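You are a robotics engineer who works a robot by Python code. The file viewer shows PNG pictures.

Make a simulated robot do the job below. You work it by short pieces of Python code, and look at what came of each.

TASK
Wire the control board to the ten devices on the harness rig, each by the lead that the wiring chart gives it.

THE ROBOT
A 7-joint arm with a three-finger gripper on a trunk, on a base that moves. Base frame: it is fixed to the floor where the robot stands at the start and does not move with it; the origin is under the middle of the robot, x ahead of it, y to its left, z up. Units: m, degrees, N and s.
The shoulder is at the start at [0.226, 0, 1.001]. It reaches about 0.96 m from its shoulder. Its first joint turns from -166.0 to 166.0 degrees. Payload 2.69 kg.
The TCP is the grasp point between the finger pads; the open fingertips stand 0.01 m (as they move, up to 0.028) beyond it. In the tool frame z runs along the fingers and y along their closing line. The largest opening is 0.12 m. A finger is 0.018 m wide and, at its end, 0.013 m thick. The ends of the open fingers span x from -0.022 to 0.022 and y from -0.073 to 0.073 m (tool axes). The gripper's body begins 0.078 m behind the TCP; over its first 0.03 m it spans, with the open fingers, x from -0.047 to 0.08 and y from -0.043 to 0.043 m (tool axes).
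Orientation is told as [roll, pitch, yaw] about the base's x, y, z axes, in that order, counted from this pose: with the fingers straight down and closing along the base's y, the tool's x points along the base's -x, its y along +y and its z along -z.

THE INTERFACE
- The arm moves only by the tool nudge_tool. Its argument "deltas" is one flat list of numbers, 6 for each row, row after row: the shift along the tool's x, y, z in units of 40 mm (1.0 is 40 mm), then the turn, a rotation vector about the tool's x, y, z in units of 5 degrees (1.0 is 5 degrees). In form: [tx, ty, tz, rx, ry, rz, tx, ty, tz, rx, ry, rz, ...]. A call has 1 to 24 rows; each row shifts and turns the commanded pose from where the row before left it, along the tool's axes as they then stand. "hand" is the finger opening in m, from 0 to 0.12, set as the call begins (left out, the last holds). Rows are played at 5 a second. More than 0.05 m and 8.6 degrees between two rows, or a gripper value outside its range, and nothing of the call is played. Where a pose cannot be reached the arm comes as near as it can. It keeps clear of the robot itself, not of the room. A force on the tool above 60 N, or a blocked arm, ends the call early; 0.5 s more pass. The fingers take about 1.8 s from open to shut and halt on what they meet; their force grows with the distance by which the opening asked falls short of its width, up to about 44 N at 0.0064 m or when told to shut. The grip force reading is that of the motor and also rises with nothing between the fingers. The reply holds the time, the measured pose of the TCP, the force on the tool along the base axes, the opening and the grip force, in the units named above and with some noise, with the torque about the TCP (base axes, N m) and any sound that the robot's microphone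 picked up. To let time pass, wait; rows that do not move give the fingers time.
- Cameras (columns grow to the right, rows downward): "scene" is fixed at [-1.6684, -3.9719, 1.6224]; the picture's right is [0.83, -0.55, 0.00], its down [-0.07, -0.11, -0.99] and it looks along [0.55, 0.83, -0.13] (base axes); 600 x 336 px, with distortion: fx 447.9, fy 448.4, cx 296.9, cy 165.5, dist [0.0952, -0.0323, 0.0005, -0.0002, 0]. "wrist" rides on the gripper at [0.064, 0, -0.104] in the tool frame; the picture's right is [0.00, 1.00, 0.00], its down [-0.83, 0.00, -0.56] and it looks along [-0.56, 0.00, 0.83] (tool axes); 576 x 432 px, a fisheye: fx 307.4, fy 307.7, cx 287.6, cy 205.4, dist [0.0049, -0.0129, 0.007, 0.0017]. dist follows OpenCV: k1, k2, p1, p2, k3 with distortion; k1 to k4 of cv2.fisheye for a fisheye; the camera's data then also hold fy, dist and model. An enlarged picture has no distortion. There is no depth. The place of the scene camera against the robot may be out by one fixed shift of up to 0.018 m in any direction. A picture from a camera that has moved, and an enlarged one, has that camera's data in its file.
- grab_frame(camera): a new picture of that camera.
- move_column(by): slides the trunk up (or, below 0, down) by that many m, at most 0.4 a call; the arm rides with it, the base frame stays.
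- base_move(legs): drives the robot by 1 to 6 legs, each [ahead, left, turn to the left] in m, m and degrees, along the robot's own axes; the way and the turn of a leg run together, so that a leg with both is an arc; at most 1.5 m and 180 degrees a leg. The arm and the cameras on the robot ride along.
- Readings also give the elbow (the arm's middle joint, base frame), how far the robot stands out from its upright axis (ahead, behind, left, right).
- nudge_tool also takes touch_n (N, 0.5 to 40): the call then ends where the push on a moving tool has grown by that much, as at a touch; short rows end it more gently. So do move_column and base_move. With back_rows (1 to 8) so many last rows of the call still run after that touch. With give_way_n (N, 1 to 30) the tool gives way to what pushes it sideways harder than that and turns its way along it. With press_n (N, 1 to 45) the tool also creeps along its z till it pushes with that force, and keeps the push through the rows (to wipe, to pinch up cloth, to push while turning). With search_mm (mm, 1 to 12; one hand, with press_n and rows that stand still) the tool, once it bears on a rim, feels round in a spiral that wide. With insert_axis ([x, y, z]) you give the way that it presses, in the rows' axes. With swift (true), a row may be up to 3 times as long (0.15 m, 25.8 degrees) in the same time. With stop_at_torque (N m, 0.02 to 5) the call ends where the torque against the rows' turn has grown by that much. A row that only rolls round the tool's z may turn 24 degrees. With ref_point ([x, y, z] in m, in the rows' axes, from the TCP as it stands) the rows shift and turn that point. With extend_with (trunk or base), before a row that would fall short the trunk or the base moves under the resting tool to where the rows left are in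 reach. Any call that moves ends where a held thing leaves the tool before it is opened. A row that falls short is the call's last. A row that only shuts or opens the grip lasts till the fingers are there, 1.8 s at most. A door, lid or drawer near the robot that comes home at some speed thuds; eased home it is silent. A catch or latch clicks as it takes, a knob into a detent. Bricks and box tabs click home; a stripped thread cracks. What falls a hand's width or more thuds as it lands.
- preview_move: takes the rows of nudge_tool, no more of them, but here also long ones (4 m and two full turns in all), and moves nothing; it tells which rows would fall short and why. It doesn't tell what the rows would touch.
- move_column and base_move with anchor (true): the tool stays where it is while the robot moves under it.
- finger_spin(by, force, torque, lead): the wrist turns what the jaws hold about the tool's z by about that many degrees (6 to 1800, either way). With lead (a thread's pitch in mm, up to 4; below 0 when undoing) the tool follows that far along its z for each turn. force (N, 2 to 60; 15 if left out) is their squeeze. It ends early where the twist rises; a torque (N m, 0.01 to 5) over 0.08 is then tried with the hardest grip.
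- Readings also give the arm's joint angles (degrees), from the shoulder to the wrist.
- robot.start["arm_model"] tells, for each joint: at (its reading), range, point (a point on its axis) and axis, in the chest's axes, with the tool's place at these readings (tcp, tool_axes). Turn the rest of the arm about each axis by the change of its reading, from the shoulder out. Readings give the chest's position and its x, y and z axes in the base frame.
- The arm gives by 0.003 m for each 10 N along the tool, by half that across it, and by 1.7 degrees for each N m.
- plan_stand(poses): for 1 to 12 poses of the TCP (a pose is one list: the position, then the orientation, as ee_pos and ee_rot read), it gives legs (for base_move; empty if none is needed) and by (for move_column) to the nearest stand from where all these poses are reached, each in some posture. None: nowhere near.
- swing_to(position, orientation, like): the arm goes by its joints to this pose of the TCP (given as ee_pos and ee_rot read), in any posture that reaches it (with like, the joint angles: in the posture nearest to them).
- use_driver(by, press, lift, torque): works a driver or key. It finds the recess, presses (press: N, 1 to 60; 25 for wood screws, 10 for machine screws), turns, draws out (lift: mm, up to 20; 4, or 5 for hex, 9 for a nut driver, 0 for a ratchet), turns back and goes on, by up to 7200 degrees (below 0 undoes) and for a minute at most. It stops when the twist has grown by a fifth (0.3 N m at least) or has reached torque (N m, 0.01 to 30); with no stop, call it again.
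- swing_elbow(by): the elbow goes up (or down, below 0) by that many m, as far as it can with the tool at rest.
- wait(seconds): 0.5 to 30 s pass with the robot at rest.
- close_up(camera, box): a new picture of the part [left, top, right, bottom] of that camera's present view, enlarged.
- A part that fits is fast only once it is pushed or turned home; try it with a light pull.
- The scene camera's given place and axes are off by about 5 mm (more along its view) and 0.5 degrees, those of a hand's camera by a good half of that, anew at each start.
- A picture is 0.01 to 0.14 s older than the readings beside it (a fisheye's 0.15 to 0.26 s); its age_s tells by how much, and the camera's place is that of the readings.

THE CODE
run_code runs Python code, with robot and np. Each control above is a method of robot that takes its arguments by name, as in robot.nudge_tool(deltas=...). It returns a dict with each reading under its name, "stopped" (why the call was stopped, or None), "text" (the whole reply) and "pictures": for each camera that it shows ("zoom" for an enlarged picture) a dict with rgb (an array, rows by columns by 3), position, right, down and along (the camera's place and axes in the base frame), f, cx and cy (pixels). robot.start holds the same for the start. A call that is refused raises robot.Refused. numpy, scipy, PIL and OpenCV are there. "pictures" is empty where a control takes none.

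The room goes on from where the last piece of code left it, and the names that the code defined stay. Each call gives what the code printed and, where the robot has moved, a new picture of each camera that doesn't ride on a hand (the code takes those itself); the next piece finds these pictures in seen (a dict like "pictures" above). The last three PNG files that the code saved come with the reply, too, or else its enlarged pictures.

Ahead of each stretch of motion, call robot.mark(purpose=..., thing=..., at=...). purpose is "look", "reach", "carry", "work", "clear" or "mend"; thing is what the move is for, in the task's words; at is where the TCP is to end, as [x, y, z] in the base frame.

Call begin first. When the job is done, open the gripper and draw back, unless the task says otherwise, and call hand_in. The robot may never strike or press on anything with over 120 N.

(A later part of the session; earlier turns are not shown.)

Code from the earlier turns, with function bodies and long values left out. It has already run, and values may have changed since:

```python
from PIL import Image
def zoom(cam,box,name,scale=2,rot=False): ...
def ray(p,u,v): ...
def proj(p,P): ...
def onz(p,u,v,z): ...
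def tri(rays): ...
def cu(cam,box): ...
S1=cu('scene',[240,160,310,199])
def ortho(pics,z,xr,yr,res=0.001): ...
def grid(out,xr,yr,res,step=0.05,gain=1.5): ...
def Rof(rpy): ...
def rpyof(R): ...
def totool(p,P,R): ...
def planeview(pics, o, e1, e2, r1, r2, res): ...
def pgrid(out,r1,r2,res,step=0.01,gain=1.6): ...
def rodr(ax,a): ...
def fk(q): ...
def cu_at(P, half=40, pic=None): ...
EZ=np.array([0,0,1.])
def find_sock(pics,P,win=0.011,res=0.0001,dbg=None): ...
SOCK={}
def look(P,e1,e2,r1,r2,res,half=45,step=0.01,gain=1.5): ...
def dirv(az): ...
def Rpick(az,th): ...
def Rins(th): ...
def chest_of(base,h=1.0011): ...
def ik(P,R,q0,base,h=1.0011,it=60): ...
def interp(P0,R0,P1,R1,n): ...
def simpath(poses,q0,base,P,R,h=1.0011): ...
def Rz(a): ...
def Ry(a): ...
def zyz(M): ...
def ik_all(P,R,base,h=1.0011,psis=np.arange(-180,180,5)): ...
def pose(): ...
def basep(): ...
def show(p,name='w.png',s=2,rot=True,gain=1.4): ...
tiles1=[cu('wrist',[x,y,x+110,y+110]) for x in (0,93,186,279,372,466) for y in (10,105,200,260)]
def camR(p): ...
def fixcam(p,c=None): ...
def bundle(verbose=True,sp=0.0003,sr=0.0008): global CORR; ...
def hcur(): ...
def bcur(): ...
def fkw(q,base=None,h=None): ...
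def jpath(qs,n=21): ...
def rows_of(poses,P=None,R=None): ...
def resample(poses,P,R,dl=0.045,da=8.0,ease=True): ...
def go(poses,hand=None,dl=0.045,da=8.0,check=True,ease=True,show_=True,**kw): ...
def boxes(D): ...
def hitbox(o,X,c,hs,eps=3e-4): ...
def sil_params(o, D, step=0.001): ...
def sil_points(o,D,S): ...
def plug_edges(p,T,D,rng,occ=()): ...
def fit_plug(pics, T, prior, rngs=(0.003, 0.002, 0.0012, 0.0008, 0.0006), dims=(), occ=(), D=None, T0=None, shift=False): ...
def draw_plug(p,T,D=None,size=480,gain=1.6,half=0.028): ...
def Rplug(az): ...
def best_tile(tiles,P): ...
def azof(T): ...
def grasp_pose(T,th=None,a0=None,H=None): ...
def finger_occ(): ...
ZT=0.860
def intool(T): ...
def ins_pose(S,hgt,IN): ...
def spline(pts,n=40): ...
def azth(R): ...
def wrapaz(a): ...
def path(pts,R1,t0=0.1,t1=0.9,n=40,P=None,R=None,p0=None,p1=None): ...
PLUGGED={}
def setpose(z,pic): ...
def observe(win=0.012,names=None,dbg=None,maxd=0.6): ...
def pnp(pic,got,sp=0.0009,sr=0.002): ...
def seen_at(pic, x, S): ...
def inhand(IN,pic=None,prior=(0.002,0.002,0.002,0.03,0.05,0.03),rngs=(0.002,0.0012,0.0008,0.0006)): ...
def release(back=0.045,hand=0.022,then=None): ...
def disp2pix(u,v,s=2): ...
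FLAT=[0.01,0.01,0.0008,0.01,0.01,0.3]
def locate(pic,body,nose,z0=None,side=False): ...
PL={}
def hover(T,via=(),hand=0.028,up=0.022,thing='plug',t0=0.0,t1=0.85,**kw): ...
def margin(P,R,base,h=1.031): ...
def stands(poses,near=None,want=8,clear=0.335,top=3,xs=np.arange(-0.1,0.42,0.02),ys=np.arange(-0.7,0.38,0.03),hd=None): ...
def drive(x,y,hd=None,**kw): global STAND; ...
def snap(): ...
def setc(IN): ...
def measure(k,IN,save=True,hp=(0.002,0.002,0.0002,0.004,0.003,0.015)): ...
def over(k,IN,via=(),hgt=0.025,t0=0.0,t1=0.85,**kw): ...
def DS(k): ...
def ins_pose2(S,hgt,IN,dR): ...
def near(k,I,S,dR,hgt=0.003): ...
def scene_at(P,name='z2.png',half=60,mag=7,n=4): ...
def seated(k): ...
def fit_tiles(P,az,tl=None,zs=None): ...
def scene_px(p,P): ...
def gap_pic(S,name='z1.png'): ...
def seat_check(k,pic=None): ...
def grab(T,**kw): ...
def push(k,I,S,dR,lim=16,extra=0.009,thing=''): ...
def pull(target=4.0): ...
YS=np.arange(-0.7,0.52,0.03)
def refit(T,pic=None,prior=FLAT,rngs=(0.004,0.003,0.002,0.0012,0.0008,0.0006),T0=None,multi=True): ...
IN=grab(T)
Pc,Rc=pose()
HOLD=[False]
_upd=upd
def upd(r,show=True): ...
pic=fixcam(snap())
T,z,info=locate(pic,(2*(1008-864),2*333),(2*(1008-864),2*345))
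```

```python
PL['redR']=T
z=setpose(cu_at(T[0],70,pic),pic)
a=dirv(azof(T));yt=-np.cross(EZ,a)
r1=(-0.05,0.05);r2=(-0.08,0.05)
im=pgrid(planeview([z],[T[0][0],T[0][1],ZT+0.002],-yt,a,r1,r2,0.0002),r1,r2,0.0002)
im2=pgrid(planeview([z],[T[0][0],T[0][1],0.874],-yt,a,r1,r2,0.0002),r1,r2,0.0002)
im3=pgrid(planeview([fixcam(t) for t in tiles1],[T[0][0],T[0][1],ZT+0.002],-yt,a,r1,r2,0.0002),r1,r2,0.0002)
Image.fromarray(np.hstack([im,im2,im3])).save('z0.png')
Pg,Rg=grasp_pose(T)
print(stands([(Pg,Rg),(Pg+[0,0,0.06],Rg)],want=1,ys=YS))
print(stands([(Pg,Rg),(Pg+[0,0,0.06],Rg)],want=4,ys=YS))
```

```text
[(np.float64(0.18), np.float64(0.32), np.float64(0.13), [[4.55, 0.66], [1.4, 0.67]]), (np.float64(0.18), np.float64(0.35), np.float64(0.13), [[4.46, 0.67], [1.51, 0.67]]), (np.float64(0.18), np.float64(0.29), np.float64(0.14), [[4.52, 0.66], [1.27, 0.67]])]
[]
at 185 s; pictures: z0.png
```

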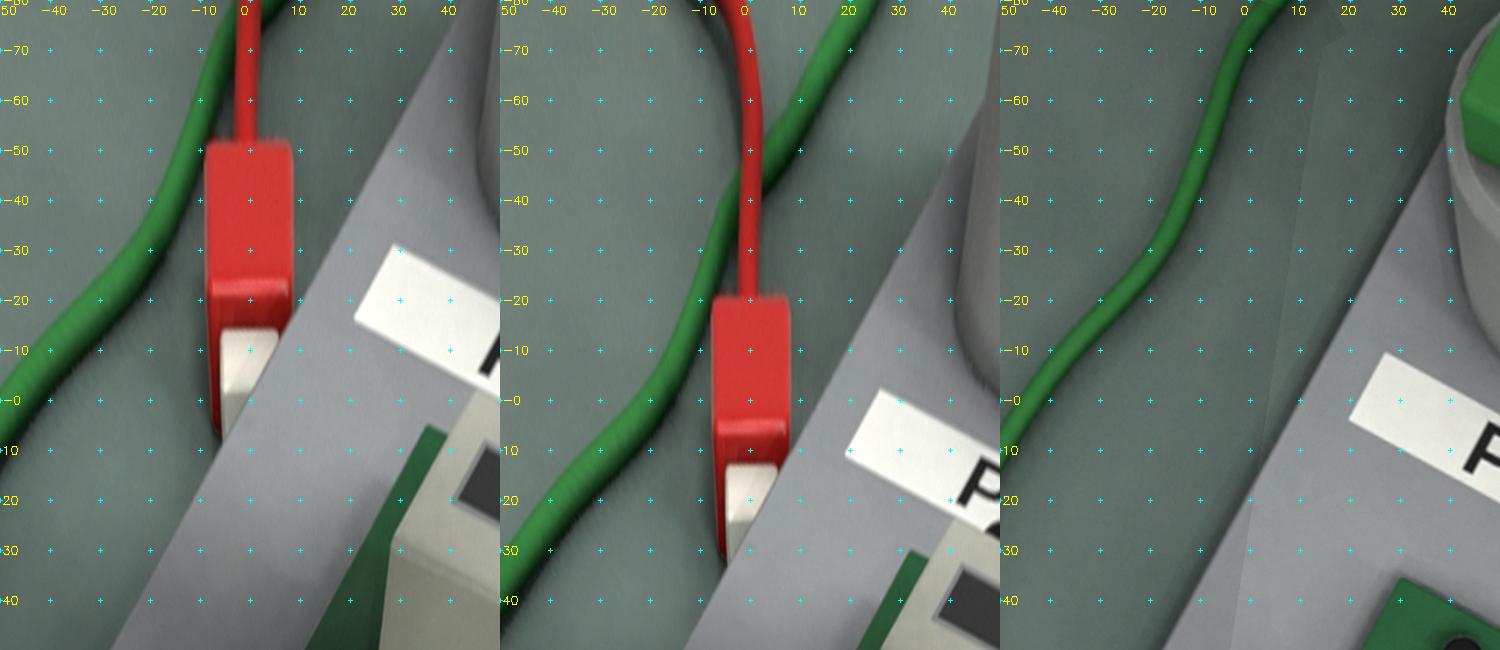

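```python
z=setpose(cu('wrist',[400,40,576,160]),pic)
b_=onz(z,575-172/1.6,575-242/1.6,ZT+0.0065);n_=onz(z,575-112/1.6,575-248/1.6,ZT+0.0065);print(b_,n_)
T,zz,info=refit((b_+0.012*dirv(92),Rplug(92)),pic);PL['redL']=T
Image.fromarray(draw_plug(zz,T,size=300)).save('z0.png')
Pg,Rg=grasp_pose(T)
print(stands([(Pg,Rg),(Pg+[0,0,0.1],Rg)],want=10,ys=YS))
def bestq(P,R,b,h=1.033):
    o=[t for t in ik_all(np.array(P),R,b,h,np.arange(-140,-19,10)) if t[1]=='B' and t[4][2]>1.0]
    if o: t=max(o,key=lambda t:t[3]);print('  ',np.round(P,2),np.round(azth(R)),t[0],t[2].round(),round(t[3]),t[4].round(2))
    else: print('  ',P,'none')
for b in[(0.2,0.36,0),(0.04,0.33,0)]:
    print(b)
    for P,az,th in[((1.02,0.5,1.08),130,20),((0.95,0.42,1.22),180,-30),((0.92,0.38,1.26),220,-50),((0.77,0.35,1.24),262,-50),((0.77,0.35,1.24),262,-35),((0.75,0.22,1.12),262,-10),((0.72,0.07,0.98),262,25)]:
        bestq(P,Rpick(az,th),b)
```

```text
[1.0801 0.5853 0.8665] [1.0742 0.6015 0.8665]
plug [1.0844 0.6    0.8663] az 91.8 tilt [-0.5  0.1] {'n': 52, 'med': 0.04, 'inl': 1.0}
[(np.float64(0.22), np.float64(0.32), np.float64(0.17), [[20.18, 0.65], [14.1, 0.67]]), (np.float64(0.22), np.float64(0.35), np.float64(0.17), [[21.84, 0.65], [15.73, 0.67]]), (np.float64(0.22), np.float64(0.29), np.float64(0.18), [[17.98, 0.66], [11.95, 0.68]])]
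(0.2, 0.36, 0)
   [1.02 0.5  1.08] [130.  20.] -70 [  13.  118. -101.   38.  136. -109.   81.] 6 [0.75 0.32 1.19]
   [0.95 0.42 1.22] [180. -30.] -100 [  40.  114.  -51.   88.   90. -110.   52.] 5 [0.69 0.18 1.2 ]
   [0.92 0.38 1.26] [-140.  -50.] -120 [ 57. 102. -38.  97. 103. -89.  12.] 22 [0.63 0.08 1.14]
   [0.77 0.35 1.24] [-98. -50.] -120 [ 73. 100. -39. 100. 145. -93. -26.] 19 [0.55 0.03 1.12]
   [0.77 0.35 1.24] [-98. -35.] -110 [  72.  109.  -41.   96.  143. -102.  -26.] 13 [0.55 0.05 1.18]
   [0.75 0.22 1.12] [-98. -10.] -90 [  90.  113.  -55.  107.  133. -106.  -48.] 9 [0.45 0.04 1.19]
   [0.72 0.07 0.98] [-98.  25.] -80 [  99.  109.  -72.  125.   95. -107.  -57.] 8 [0.4  0.02 1.16]
(0.04, 0.33, 0)
   (1.02, 0.5, 1.08) none
   [0.95 0.42 1.22] [180. -30.] -110 [  14.  115.  -59.   44.   69. -103.   28.] 9 [0.58 0.28 1.2 ]
   [0.92 0.38 1.26] [-140.  -50.] -130 [ 32. 102. -39.  66.  84. -91.  -4.] 22 [0.57 0.16 1.14]
   [0.77 0.35 1.24] [-98. -50.] -120 [ 50. 103. -46.  74. 130. -97. -35.] 18 [0.51 0.08 1.14]
   [0.77 0.35 1.24] [-98. -35.] -110 [  47.  112.  -52.   67.  127. -106.  -37.] 9 [0.51 0.11 1.19]
   [0.75 0.22 1.12] [-98. -10.] -90 [  63.  114.  -68.   81.  121. -108.  -51.] 7 [0.44 0.06 1.19]
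   [0.72 0.07 0.98] [-98.  25.] -70 [  72.  117.  -88.   99.   96. -101.  -57.] 7 [0.4  0.03 1.19]
at 185 s; pictures: z0.png
```

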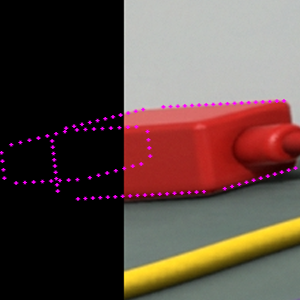

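```python
robot.mark(purpose='mend',thing='red lead, left plug',at=Pg.tolist())
r=go(path([[0.77,0.2,1.0],[0.82,0.44,1.03]],Rpick(120,10),0.0,1.0),hand=0.028)
drive(0.22,0.35)
r=upd(robot.wait(seconds=0.5),False)
pic=fixcam(snap());show(pic,s=1.5)
T,zz,info=refit(T,pic)
Image.fromarray(draw_plug(zz,T,size=300)).save('z0.png')
```

```text
t=187.5 pos [0.8196, 0.4425, 1.0319] rot [-0.1, 9.9, -60.2] F [0.0, 0.2, -0.2] M [-0.02, -0.02, 0.03] gap 0.028 gf 0.2 | q [32, 108, -77, 74, 115, -104, 109] el [0.58, 0.18, 1.15] h 1.0325 | stop: None
    ["joints allow a turn about the tool's z of: [70.0, -280.0]"]
t=189.2 pos [0.9937, 0.4619, 1.0305] rot [0.0, 9.9, -60.1] F [0.6, 0.0, -0.7] M [-0.02, 0.01, 0.03] gap 0.028 gf 0.1 | q [32, 108, -77, 75, 114, -103, 109] el [0.75, 0.2, 1.15] h 1.031 | stop: None
plug [1.083  0.5974 0.8655] az 93.2 tilt [-0.7 -0.1] {'n': 113, 'med': 0.03, 'inl': 1.0}
at 190 s; pictures: scene, w.png, z0.png
```

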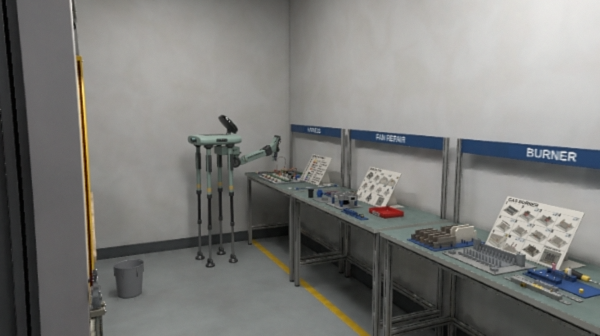

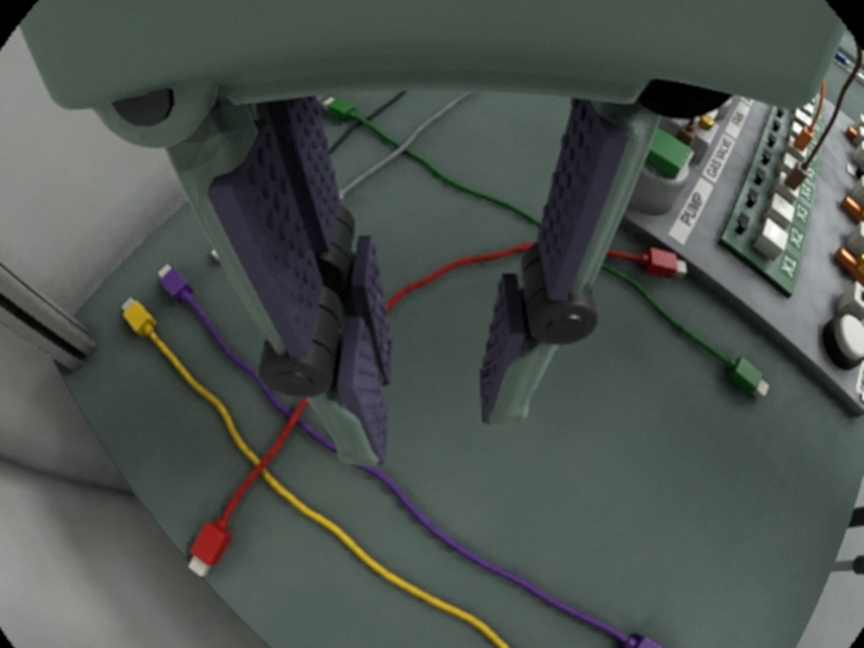

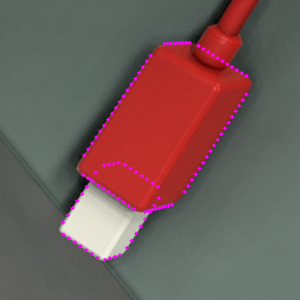

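```python
A0=-0.028
_grab=grab
def grab(T,**kw):
    I=_grab(T,**kw);HOLD[0]=True;return I
_release=release
def release(*a,**k):
    HOLD[0]=False;return _release(*a,**k)
def hover(T,via=(),hand=0.028,up=0.022,thing='plug',t0=0.0,t1=0.85,purpose='reach',**kw):
    Pg,Rg=grasp_pose(T,**kw)
    robot.mark(purpose=purpose,thing=thing,at=Pg.tolist())
    r=go(path(list(via)+[Pg+[0,0,up+0.035]-0.01*dirv(azof(T)),Pg+[0,0,up]],Rg,t0,t1),hand=hand,dl=0.04)
    r=upd(robot.wait(seconds=0.5),False)
    pic=fixcam(snap());T,z,info=refit(T,pic)
    a=draw_plug(z,T,size=432);b=np.clip(pic['rgb'][::-1,::-1]*1.4,0,255).astype(np.uint8)
    Image.fromarray(np.hstack([a,b])).save('z0.png')
    assert info['inl']>0.88 and info['n']>85,'poor fit'
    return T
def chk(IN):
    I,Tn,z=inhand(IN,prior=(0.003,0.003,0.002,0.03,0.05,0.03));return draw_plug(z,Tn,size=300)
T=hover(T,thing='red lead, left plug',purpose='mend')
IN=grab(T)
robot.mark(purpose='carry',thing='red lead to X2',at=ins_pose(SOCK['X2'],-0.01,IN)[0].tolist())
a=chk(IN);Pc,Rc=pose()
r=go(path([Pc+[0,-0.005,0.05],[1.02,0.5,1.06]],Rpick(130,18),0.2,1.0),dl=0.035)
r=upd(robot.wait(seconds=0.5),False)
b=chk(IN);Image.fromarray(np.hstack([a,b])).save('z1.png')
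```

```text
t=191.6 pos [1.0833, 0.5702, 0.9164] rot [0.2, 37.9, -86.8] F [-1.0, 0.2, 0.4] M [-0.02, -0.02, -0.01] gap 0.028 gf 0.0 | q [24, 90, -78, 63, 115, -78, 124] el [0.79, 0.23, 1.04] h 1.031 | stop: None
    ["joints allow a turn about the tool's z of: [50.0, -300.0]"]
plug [1.0816 0.5981 0.8657] az 92.6 tilt [-0.7 -0. ] {'n': 113, 'med': 0.06, 'inl': 0.93}
touch dz 0.2 stopped in row 12: t
t=196.4 pos [1.0834, 0.5704, 0.8956] rot [0.1, 37.9, -87.2] F [0.3, 0.0, -0.1] M [0.01, 0.0, 0.0] gap 0.0158 gf 43.9 | q [25, 88, -79, 64, 114, -77, 124] el [0.79, 0.23, 1.03] h 1.031 | stop: None
    ['mean force: [-0.24, -0.06, 0.26]', "joints allow a turn about the tool's z of: [50.0, -300.0]"]
plug [1.0829 0.5988 0.8667] az 93.0 tilt [-1.   0.7] {'n': 79, 'med': 0.034, 'inl': 0.97}
in hand a,b,c [ 28.41  -0.78 -28.8 ] rot [0.8 0.9 0.3]
in hand [ 4.73  0.78 40.02] rot [1.  1.6 0.3] {'n': 79, 'med': 0.044, 'inl': 0.97}
t=198.6 pos [1.0196, 0.4984, 1.0613] rot [-0.2, 18.2, -50.4] F [-0.1, 0.2, -0.3] M [0.0, 0.03, -0.02] gap 0.0158 gf 44.2 | q [20, 107, -75, 54, 115, -112, 95] el [0.78, 0.27, 1.14] h 1.0312 | stop: None
    ["joints allow a turn about the tool's z of: [80.0, -260.0]"]
in hand [ 4.46  0.65 40.55] rot [1.6 1.7 0.5] {'n': 79, 'med': 0.034, 'inl': 0.91}
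at 199 s; pictures: scene, z0.png, z2.png, z1.png
```

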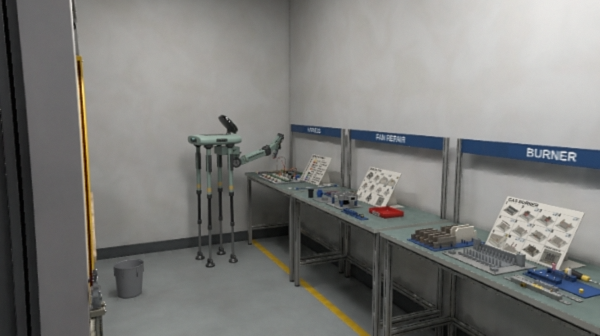

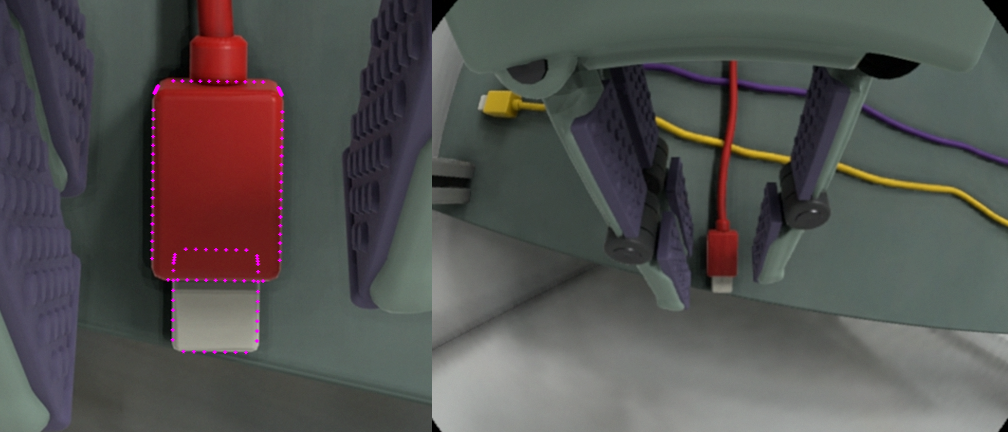

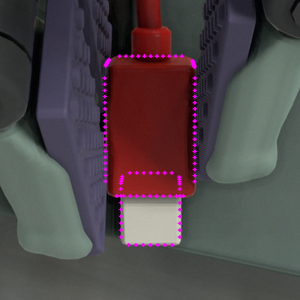

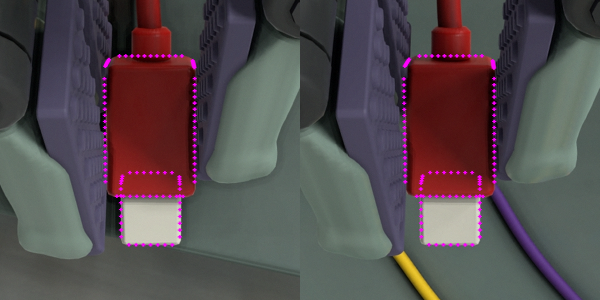

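```python
r=go(path([[0.98,0.46,1.17],[0.95,0.37,1.27]],Rpick(260,-50),0.0,1.0,p0=0.0,p1=0.55),dl=0.035)
r=upd(robot.wait(seconds=1.0),False)
b=chk(IN);Image.fromarray(b).save('z0.png')
p=zoom('scene',[235,125,325,190],'z1.png',2)
```

```text
t=203.6 pos [0.9509, 0.3673, 1.2689] rot [-0.1, -50.1, 80.2] F [0.2, 0.2, -0.5] M [-0.01, -0.02, 0.0] gap 0.0158 gf 43.4 | q [44, 101, -36, 70, 120, -105, -29] el [0.71, 0.13, 1.13] h 1.0338 | stop: None
    ["joints allow a turn about the tool's z of: [220.0, -140.0]"]
in hand [ 4.77  0.73 40.27] rot [ 2.9  1.8 -0.4] {'n': 82, 'med': 0.043, 'inl': 0.99}
at 205 s; pictures: scene, z0.png, z1.png
```

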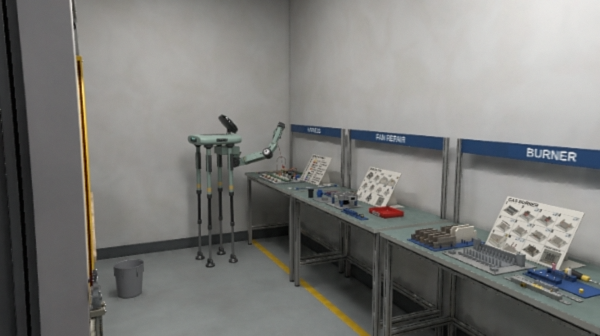

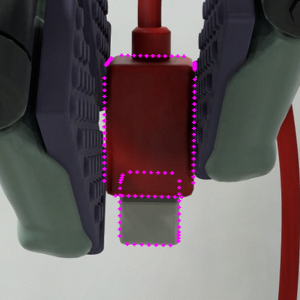

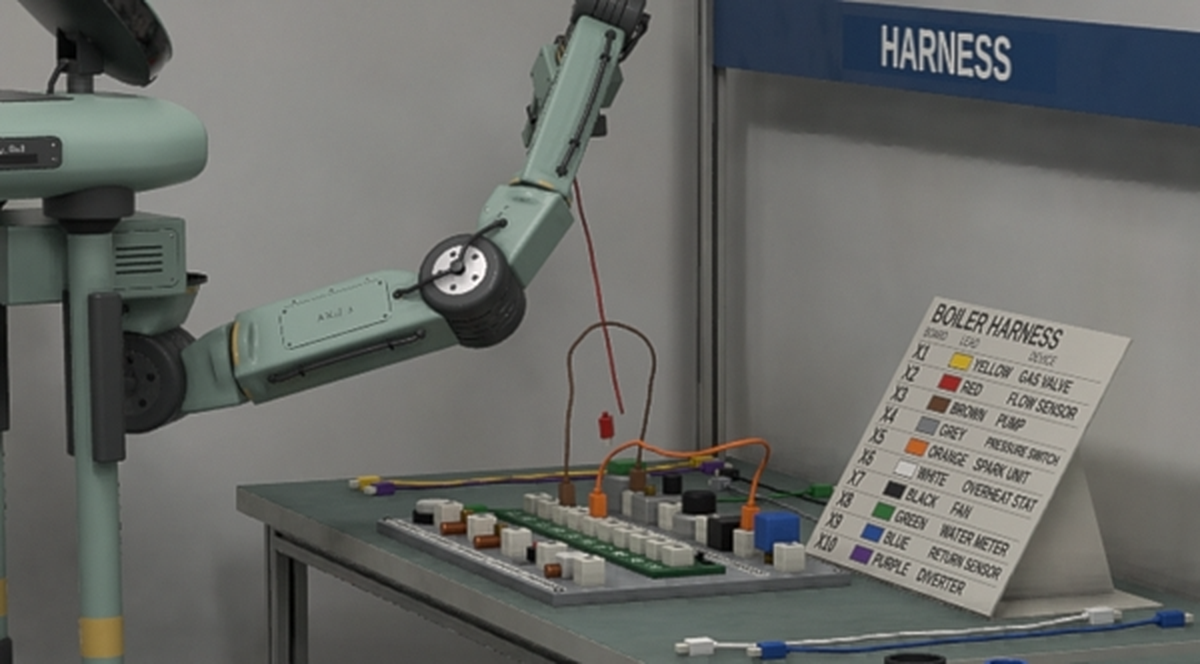

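```python
drive(0.02,0.33)
r=upd(robot.wait(seconds=3.0),False)
pic=fixcam(snap());show(pic,s=1.5)
p=zoom('scene',[225,135,305,190],'z1.png',2)
```

```text
t=210.0 pos [0.747, 0.3489, 1.2687] rot [0.0, -50.2, 80.3] F [0.6, 0.1, -0.1] M [-0.01, 0.01, -0.01] gap 0.0158 gf 44.3 | q [44, 101, -36, 70, 120, -105, -29] el [0.51, 0.1, 1.13] h 1.0341 | stop: None
at 214 s; pictures: scene, w.png, z1.png
```

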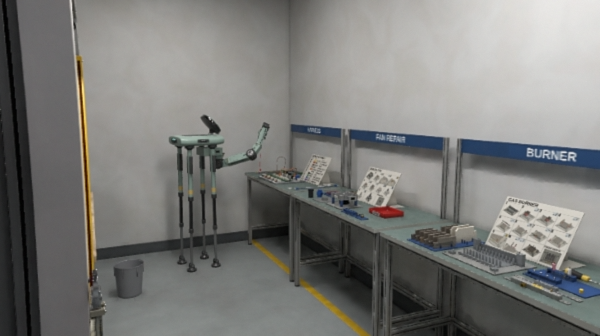

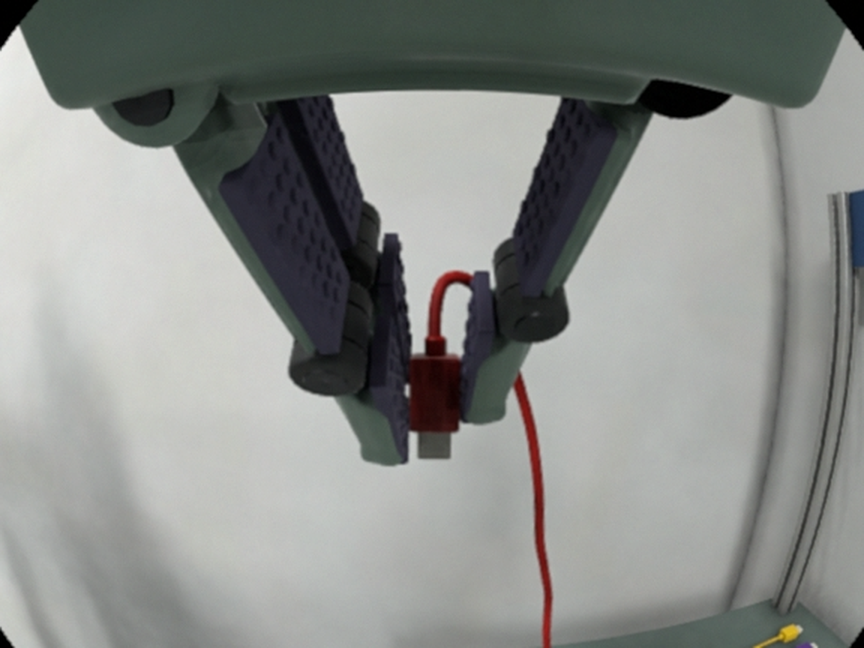

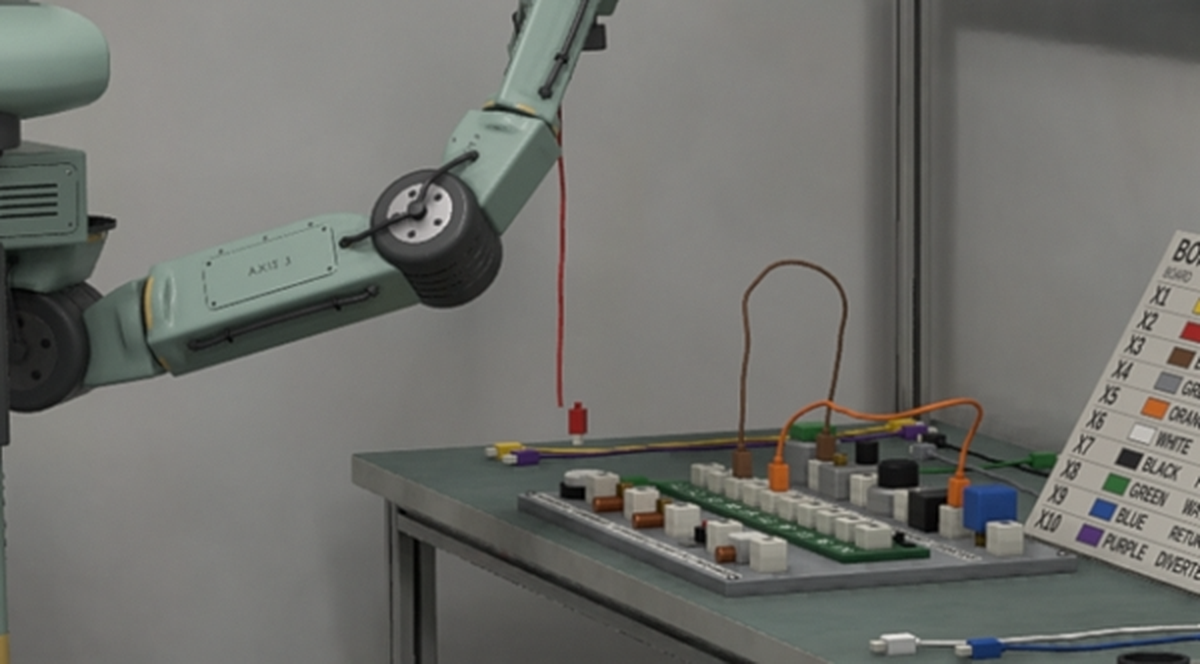

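```python
def scene_zoom(p,u,v,name='z0.png',half=45,mag=7,n=3):
    o,d=ray(p,u,v);sc=dict(S1,f=447.9,fy=448.4,cx=296.9,cy=165.5);a,b=proj(sc,o+d)[0]
    ims=[cu('scene',[a-10,b-5.5,a+10,b+5.5]) for _ in range(n)];av=np.mean([q['rgb'].astype(float) for q in ims],0)
    u,v=proj(ims[0],o+d)[0].round().astype(int);c=av[max(0,v-half):v+half,max(0,u-half):u+half]
    Image.fromarray(np.clip(c*1.3,0,255).astype(np.uint8)).resize((c.shape[1]*mag,c.shape[0]*mag),Image.BICUBIC).save(name)
bestq((0.74,0.35,1.255),Rpick(262,-28),bcur())
r=go(path([[0.74,0.35,1.255]],Rpick(262,-28),0,1),da=4)
r=upd(robot.wait(seconds=6.0),False)
pic=fixcam(snap());show(pic,s=1.5)
p=zoom('scene',[225,135,305,190],'z1.png',2)
```

```text
[0.74 0.35 1.25] [-98. -28.] -100 [  47.  120.  -58.   63.  130. -109.  -40.] 4 [0.47 0.13 1.23]
t=218.1 pos [0.741, 0.3503, 1.2552] rot [0.0, -27.8, 81.9] F [1.3, -0.8, -1.1] M [-0.01, 0.04, 0.01] gap 0.0158 gf 43.5 | q [42, 113, -48, 63, 119, -116, -35] el [0.5, 0.14, 1.2] h 1.0349 | stop: None
    ["joints allow a turn about the tool's z of: [210.0, -130.0]"]
at 224 s; pictures: scene, w.png, z1.png
```

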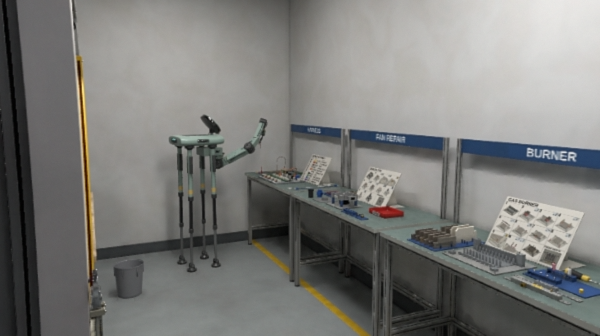

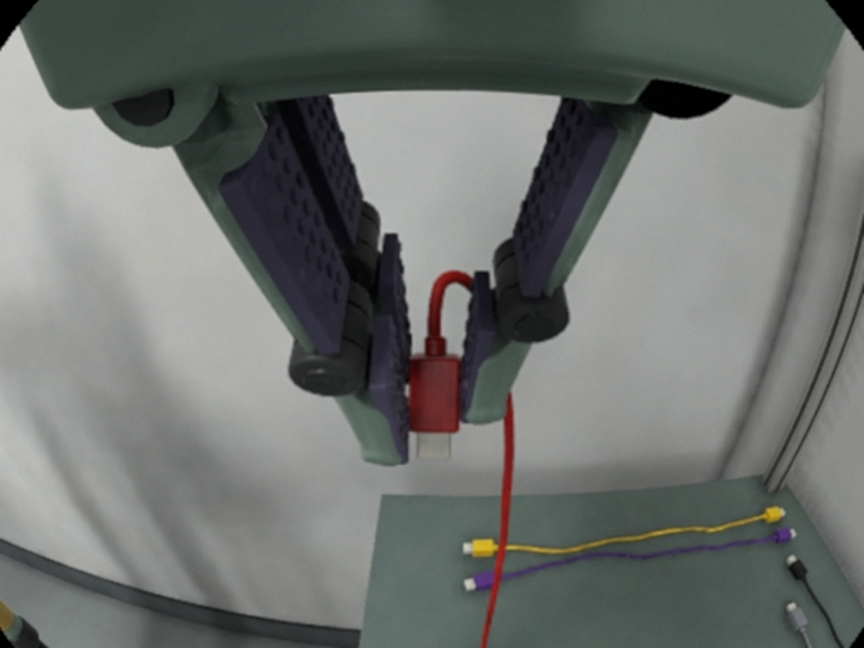

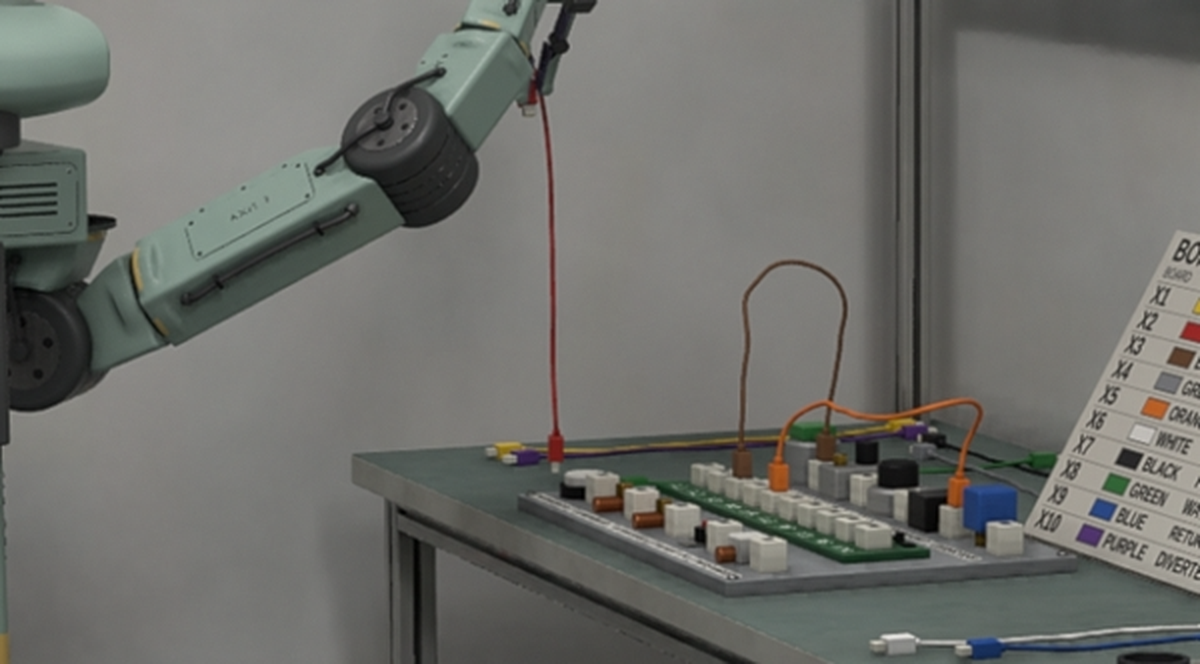

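```python
scene_zoom(p,556/2,452/2,half=40,mag=8,n=5)
print(scene_px(p,[0.78,0.43,0.86])*2,scene_px(p,[0.78,0.43,0.88])*2,scene_px(p,[0.77,0.40,0.86])*2)
```

```text
[531.1482 478.9425] [530.9334 457.8518] [537.4819 483.8566]
at 224 s; pictures: z0.png
```

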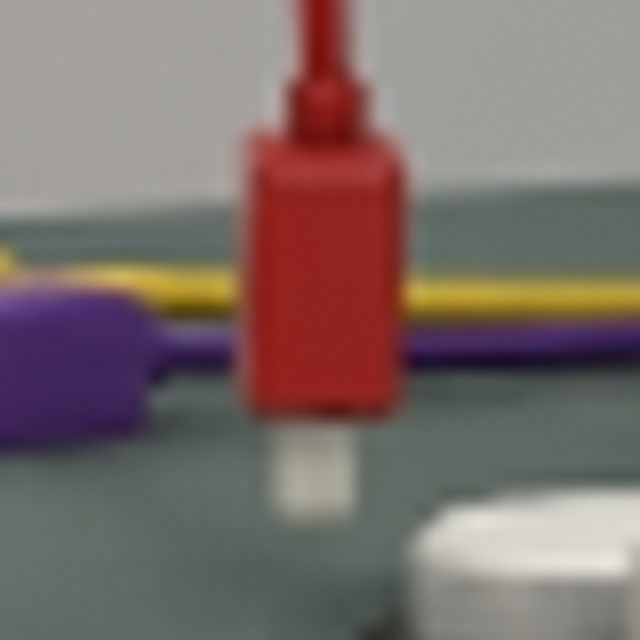

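```python
P,R=pose()
pp=path([[0.70,0.42,1.258]],Rpick(264,-33),0,1,n=8)
pp+=path([[0.70,0.36,1.215],[0.71,0.28,1.14],[0.715,0.18,1.04],[0.72,0.085,0.982]],Rpick(268,32),0.05,0.95,P=pp[-1][0],R=pp[-1][1])
r=go(pp,dl=0.025,da=6)
r=upd(robot.wait(seconds=1.0),False)
pic=fixcam(snap());show(pic,s=1.5)
p=zoom('scene',[235,155,295,190],'z1.png',2)
```

```text
t=229.1 pos [0.719, 0.0846, 0.9798] rot [0.0, 31.7, 88.2] F [0.5, 0.2, 0.0] M [-0.01, 0.0, -0.02] gap 0.0158 gf 43.9 | q [68, 110, -85, 100, 84, -109, -59] el [0.41, 0.04, 1.16] h 1.0354 | stop: None
    ["joints allow a turn about the tool's z of: [230.0, -110.0]"]
at 230 s; pictures: scene, w.png, z1.png
```

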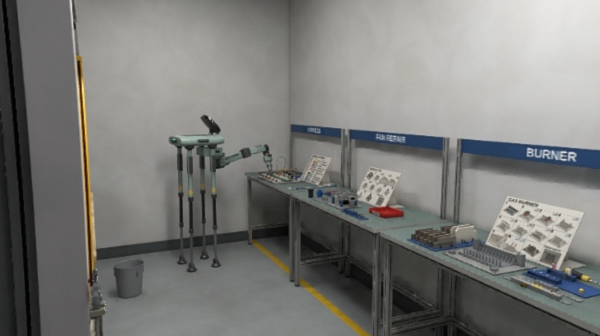

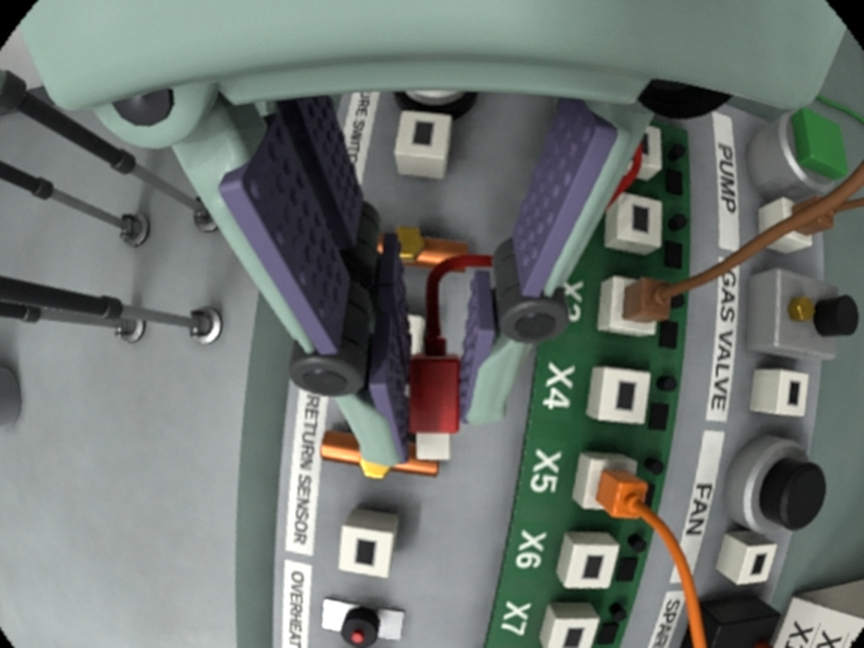

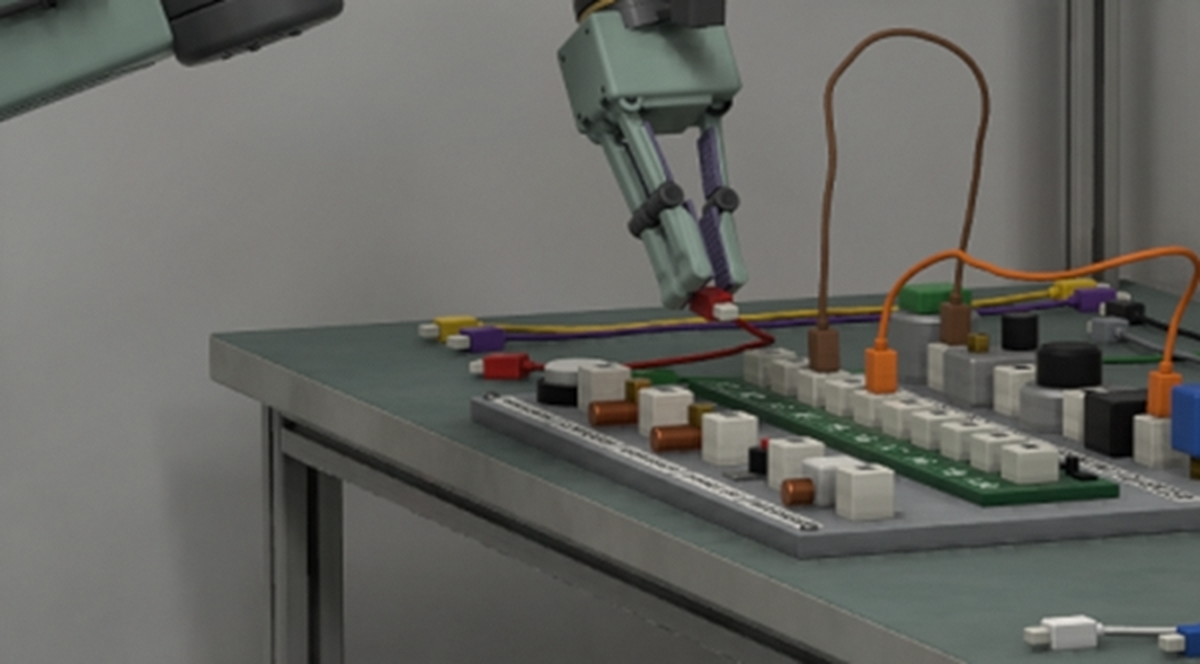

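```python
scene_zoom(p,503/2,366/2,'z2.png',half=40,mag=6,n=4)
I,S,dR=over('X2',IN,via=[[0.745,0.125,0.995]],t0=0.0,t1=0.8)
p=zoom('scene',[235,155,295,190],'z1.png',1.5)
```

```text
t=234.7 pos [0.7914, 0.1476, 0.9648] rot [-0.4, -52.1, -9.0] F [0.2, 0.2, 1.0] M [0.01, -0.01, 0.03] gap 0.0158 gf 43.6 | q [85, 92, -79, 124, 56, -65, 56] el [0.31, -0.02, 1.05] h 1.0358 | stop: None
    ["joints allow a turn about the tool's z of: [260.0, -80.0]"]
in hand [ 4.83  0.7  40.52] rot [0.1 0.  0.4] {'n': 79, 'med': 0.064, 'inl': 0.92}
pnp ['X1', 'X2', 'X4', 'X6', 'fan'] [0.02 0.01 0.01 0.03 0.03] | block-pnp [-0.01 -0.07 -0.4 ] 86 0.97 | tip-pnp [ 0.56 -1.59 25.07]
at 235 s; pictures: scene, z2.png, z0.png, z1.png
```

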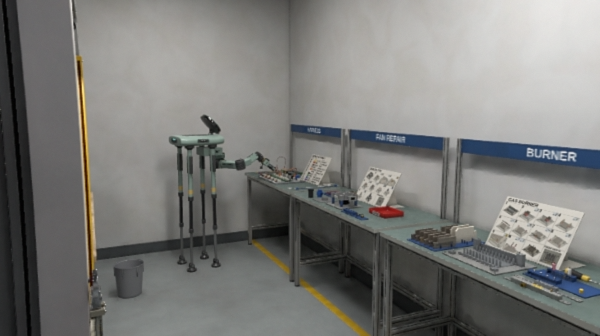

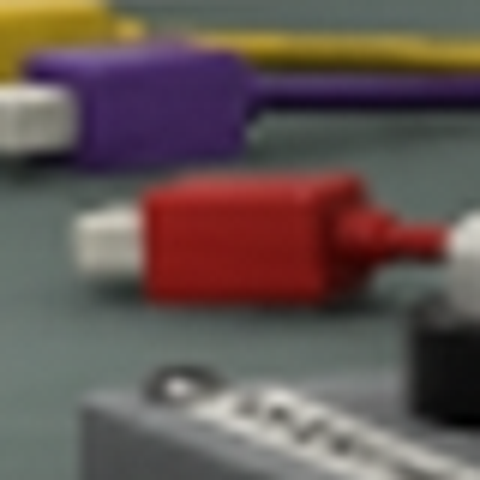

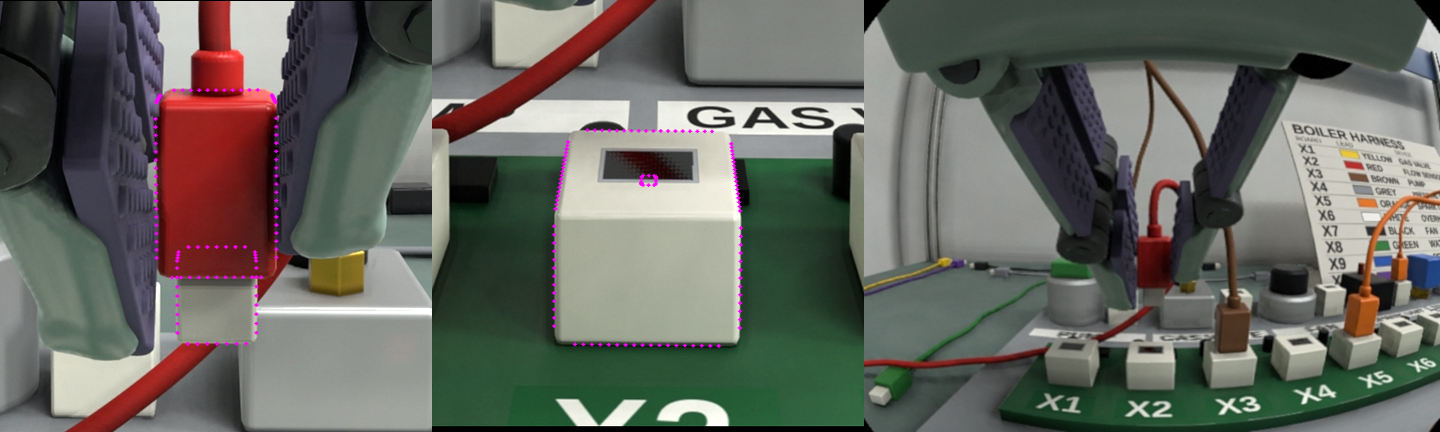

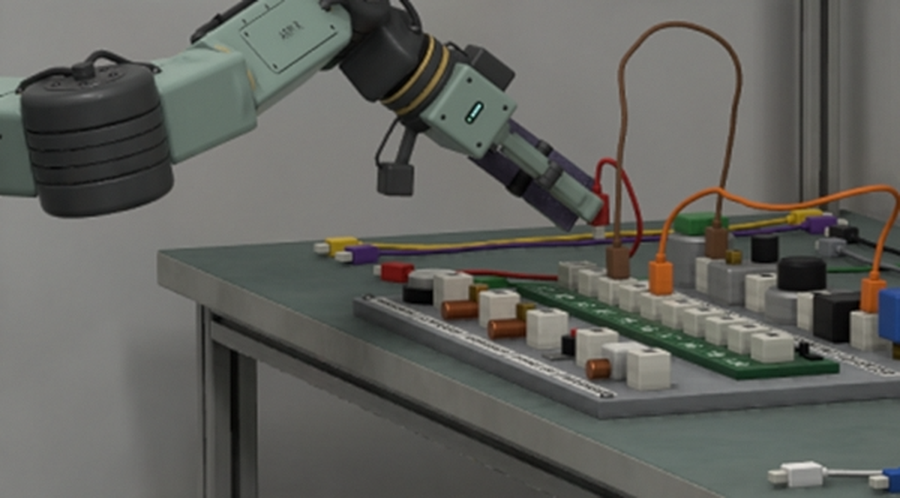

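```python
I,S,dR=near('X2',I,S,dR)
ok=push('X2',I,S,dR,thing='red plug into X2');print(ok)
if ok: PLUGGED['X2']='red';f=pull()
```

```text
in hand [ 4.83  0.87 40.44] rot [0.1 0.1 0. ] {'n': 79, 'med': 0.077, 'inl': 0.89}
pnp ['X1', 'X4', 'X6', 'fan'] [0.03 0.06 0.07 0.04] | block-pnp [-0.14  0.23 -0.27] 67 0.99 | tip-pnp [ 1.42 -0.01  4.73]
t=241.0 pos [0.7908, 0.1494, 0.9278] rot [0.1, -53.3, -9.4] F [-2.1, 0.3, 2.8] M [-0.01, 0.06, 0.02] gap 0.0158 gf 43.6 | q [85, 88, -83, 125, 50, -64, 58] el [0.31, -0.02, 1.03] h 1.0299 | stop: stopped in row 18: the force on the tool changed by as much as was asked; the commanded pose now lies on the row's line, as far along as the tool got
    ["joints allow a turn about the tool's z of: [270.0, -80.0]", 'heard: snap', "stopped in row 18: the force on the tool changed by as much as was asked; the commanded pose now lies on the row's line, as far along as the tool got"]
tip depth mm 11.2
True
pull 2.0 N after 2.6 mm []
pull 6.5 N after 0.8 mm []
at 244 s; pictures: scene, z0.png, z1.png
```

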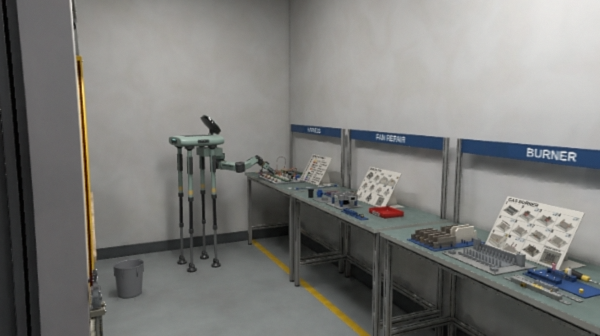

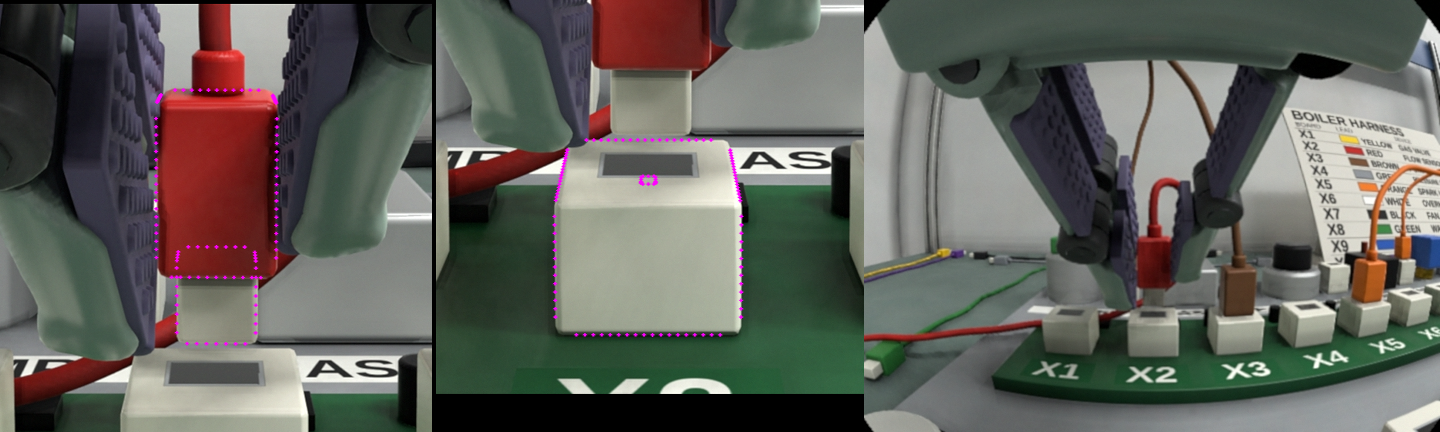

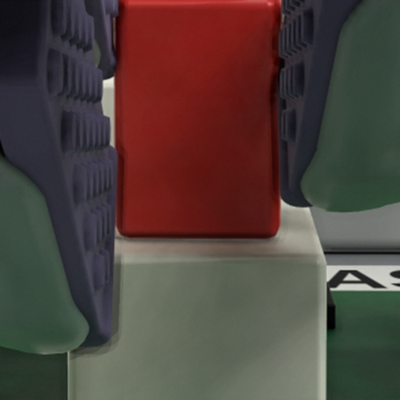

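```python
Pg,Rg=grasp_pose(PL['purpleN'])
for b in[(0.2,0.36,0),(0.18,0.42,0)]: bestq(Pg,Rg,b);bestq(Pg+[0,0,0.06],Rg,b)
P1,R1=release()
robot.mark(purpose='reach',thing='purple lead, first plug',at=Pg.tolist())
r=go([(P1,R1)]+path([[0.70,0.25,1.01],[0.63,0.43,1.03]],Rpick(171,-5),0.0,1.0,P=P1,R=R1))
drive(0.19,0.37)
r=upd(robot.wait(seconds=0.5),False)
pic=fixcam(snap());show(pic,s=1.5)
T,zz,info=refit(PL['purpleN'],pic)
```

```text
[0.83 0.51 0.9 ] [172.  38.] -70 [  30.  107. -101.   88.  142.  -98.   62.] 17 [0.74 0.22 1.13]
   [0.83 0.51 0.96] [172.  38.] -70 [  30.  111.  -97.   85.  146. -103.   63.] 12 [0.74 0.22 1.16]
   [0.83 0.51 0.9 ] [172.  38.] -70 [  35.  107. -102.   85.  139. -102.   56.] 13 [0.71 0.25 1.13]
   [0.83 0.51 0.96] [172.  38.] -70 [  35.  111.  -98.   83.  143. -107.   57.] 8 [0.7  0.26 1.16]
t=248.1 pos [0.6307, 0.4277, 1.0309] rot [0.1, -5.3, -9.3] F [-0.4, -0.2, 0.4] M [0.02, 0.02, -0.02] gap 0.022 gf 0.1 | q [50, 113, -66, 115, 116, -99, 82] el [0.48, 0.1, 1.18] h 1.0322 | stop: None
    ["joints allow a turn about the tool's z of: [90.0, -260.0]"]
t=249.4 pos [0.8081, 0.4652, 1.0301] rot [0.1, -5.1, -9.5] F [0.8, 0.3, -0.3] M [-0.04, 0.11, -0.04] gap 0.022 gf 0.0 | q [50, 112, -66, 115, 116, -99, 82] el [0.65, 0.14, 1.19] h 1.0321 | stop: None
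plug [0.8082 0.5129 0.8664] az -174.2 tilt [-0.5  0.9] {'n': 111, 'med': 0.032, 'inl': 1.0}
at 250 s; pictures: scene, w.png
```

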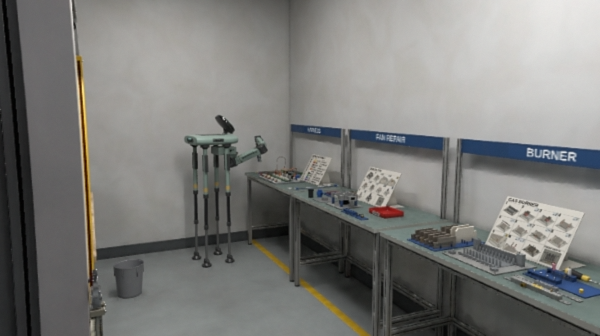

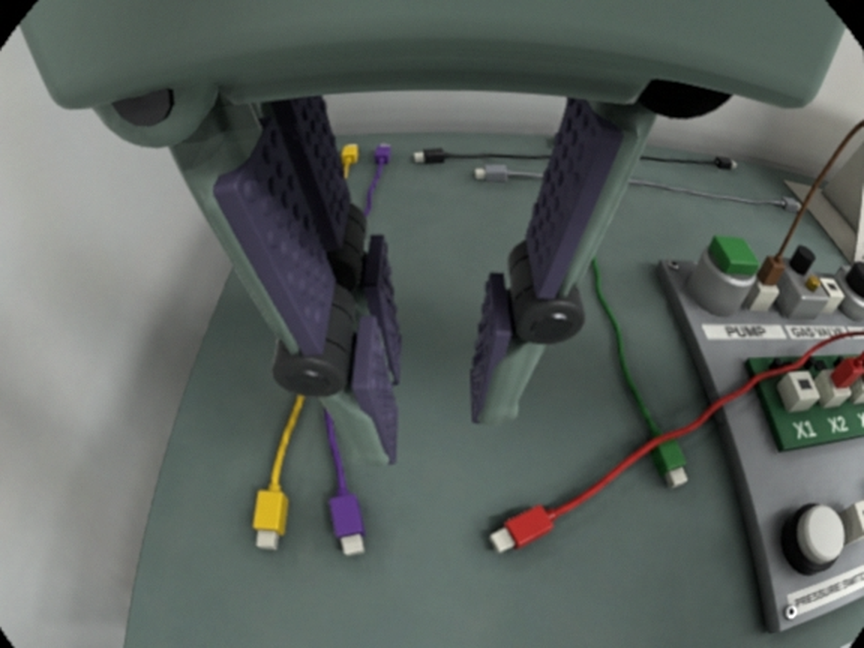

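```python
k=2/1.5
PL['redR'],_,_=locate(pic,(528*k,526*k),(501*k,540*k))
PL['yellowN'],_,_=refit(PL['yellowN'],pic)
T=hover(T,thing='purple lead, first plug',t0=0.0,t1=0.95)
IN=grab(T)
```

```text
plug [0.7934 0.4244 0.8672] az 105.5 tilt [0.  0.4] {'n': 111, 'med': 0.057, 'inl': 1.0}
plug [0.816  0.5626 0.8655] az 171.1 tilt [-0.8  0.3] {'n': 105, 'med': 0.021, 'inl': 0.98}
t=252.0 pos [0.8363, 0.5149, 0.9196] rot [0.1, 37.8, 6.0] F [-1.0, -0.1, 0.7] M [-0.02, -0.04, 0.03] gap 0.0281 gf 0.0 | q [25, 104, -96, 82, 135, -110, 54] el [0.75, 0.25, 1.12] h 1.0308 | stop: None
    ["joints allow a turn about the tool's z of: [130.0, -230.0]"]
plug [0.8071 0.5119 0.8674] az -173.9 tilt [-0.4  0.8] {'n': 112, 'med': 0.07, 'inl': 1.0}
touch dz -0.1 stopped in row 9: th
t=256.3 pos [0.8341, 0.5161, 0.897] rot [0.0, 38.2, 6.0] F [-0.5, -0.3, 0.4] M [-0.01, 0.0, 0.0] gap 0.0161 gf 43.5 | q [25, 103, -97, 83, 134, -109, 54] el [0.75, 0.25, 1.11] h 1.0306 | stop: None
    ['mean force: [0.11, -0.35, 0.08]', "joints allow a turn about the tool's z of: [130.0, -230.0]"]
plug [0.807  0.5141 0.868 ] az -173.7 tilt [-0.3  0.6] {'n': 79, 'med': 0.037, 'inl': 0.95}
in hand a,b,c [ 27.11  -0.81 -29.08] rot [0.6 0.5 0.2]
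at 256 s; pictures: scene, z0.png, z2.png
```

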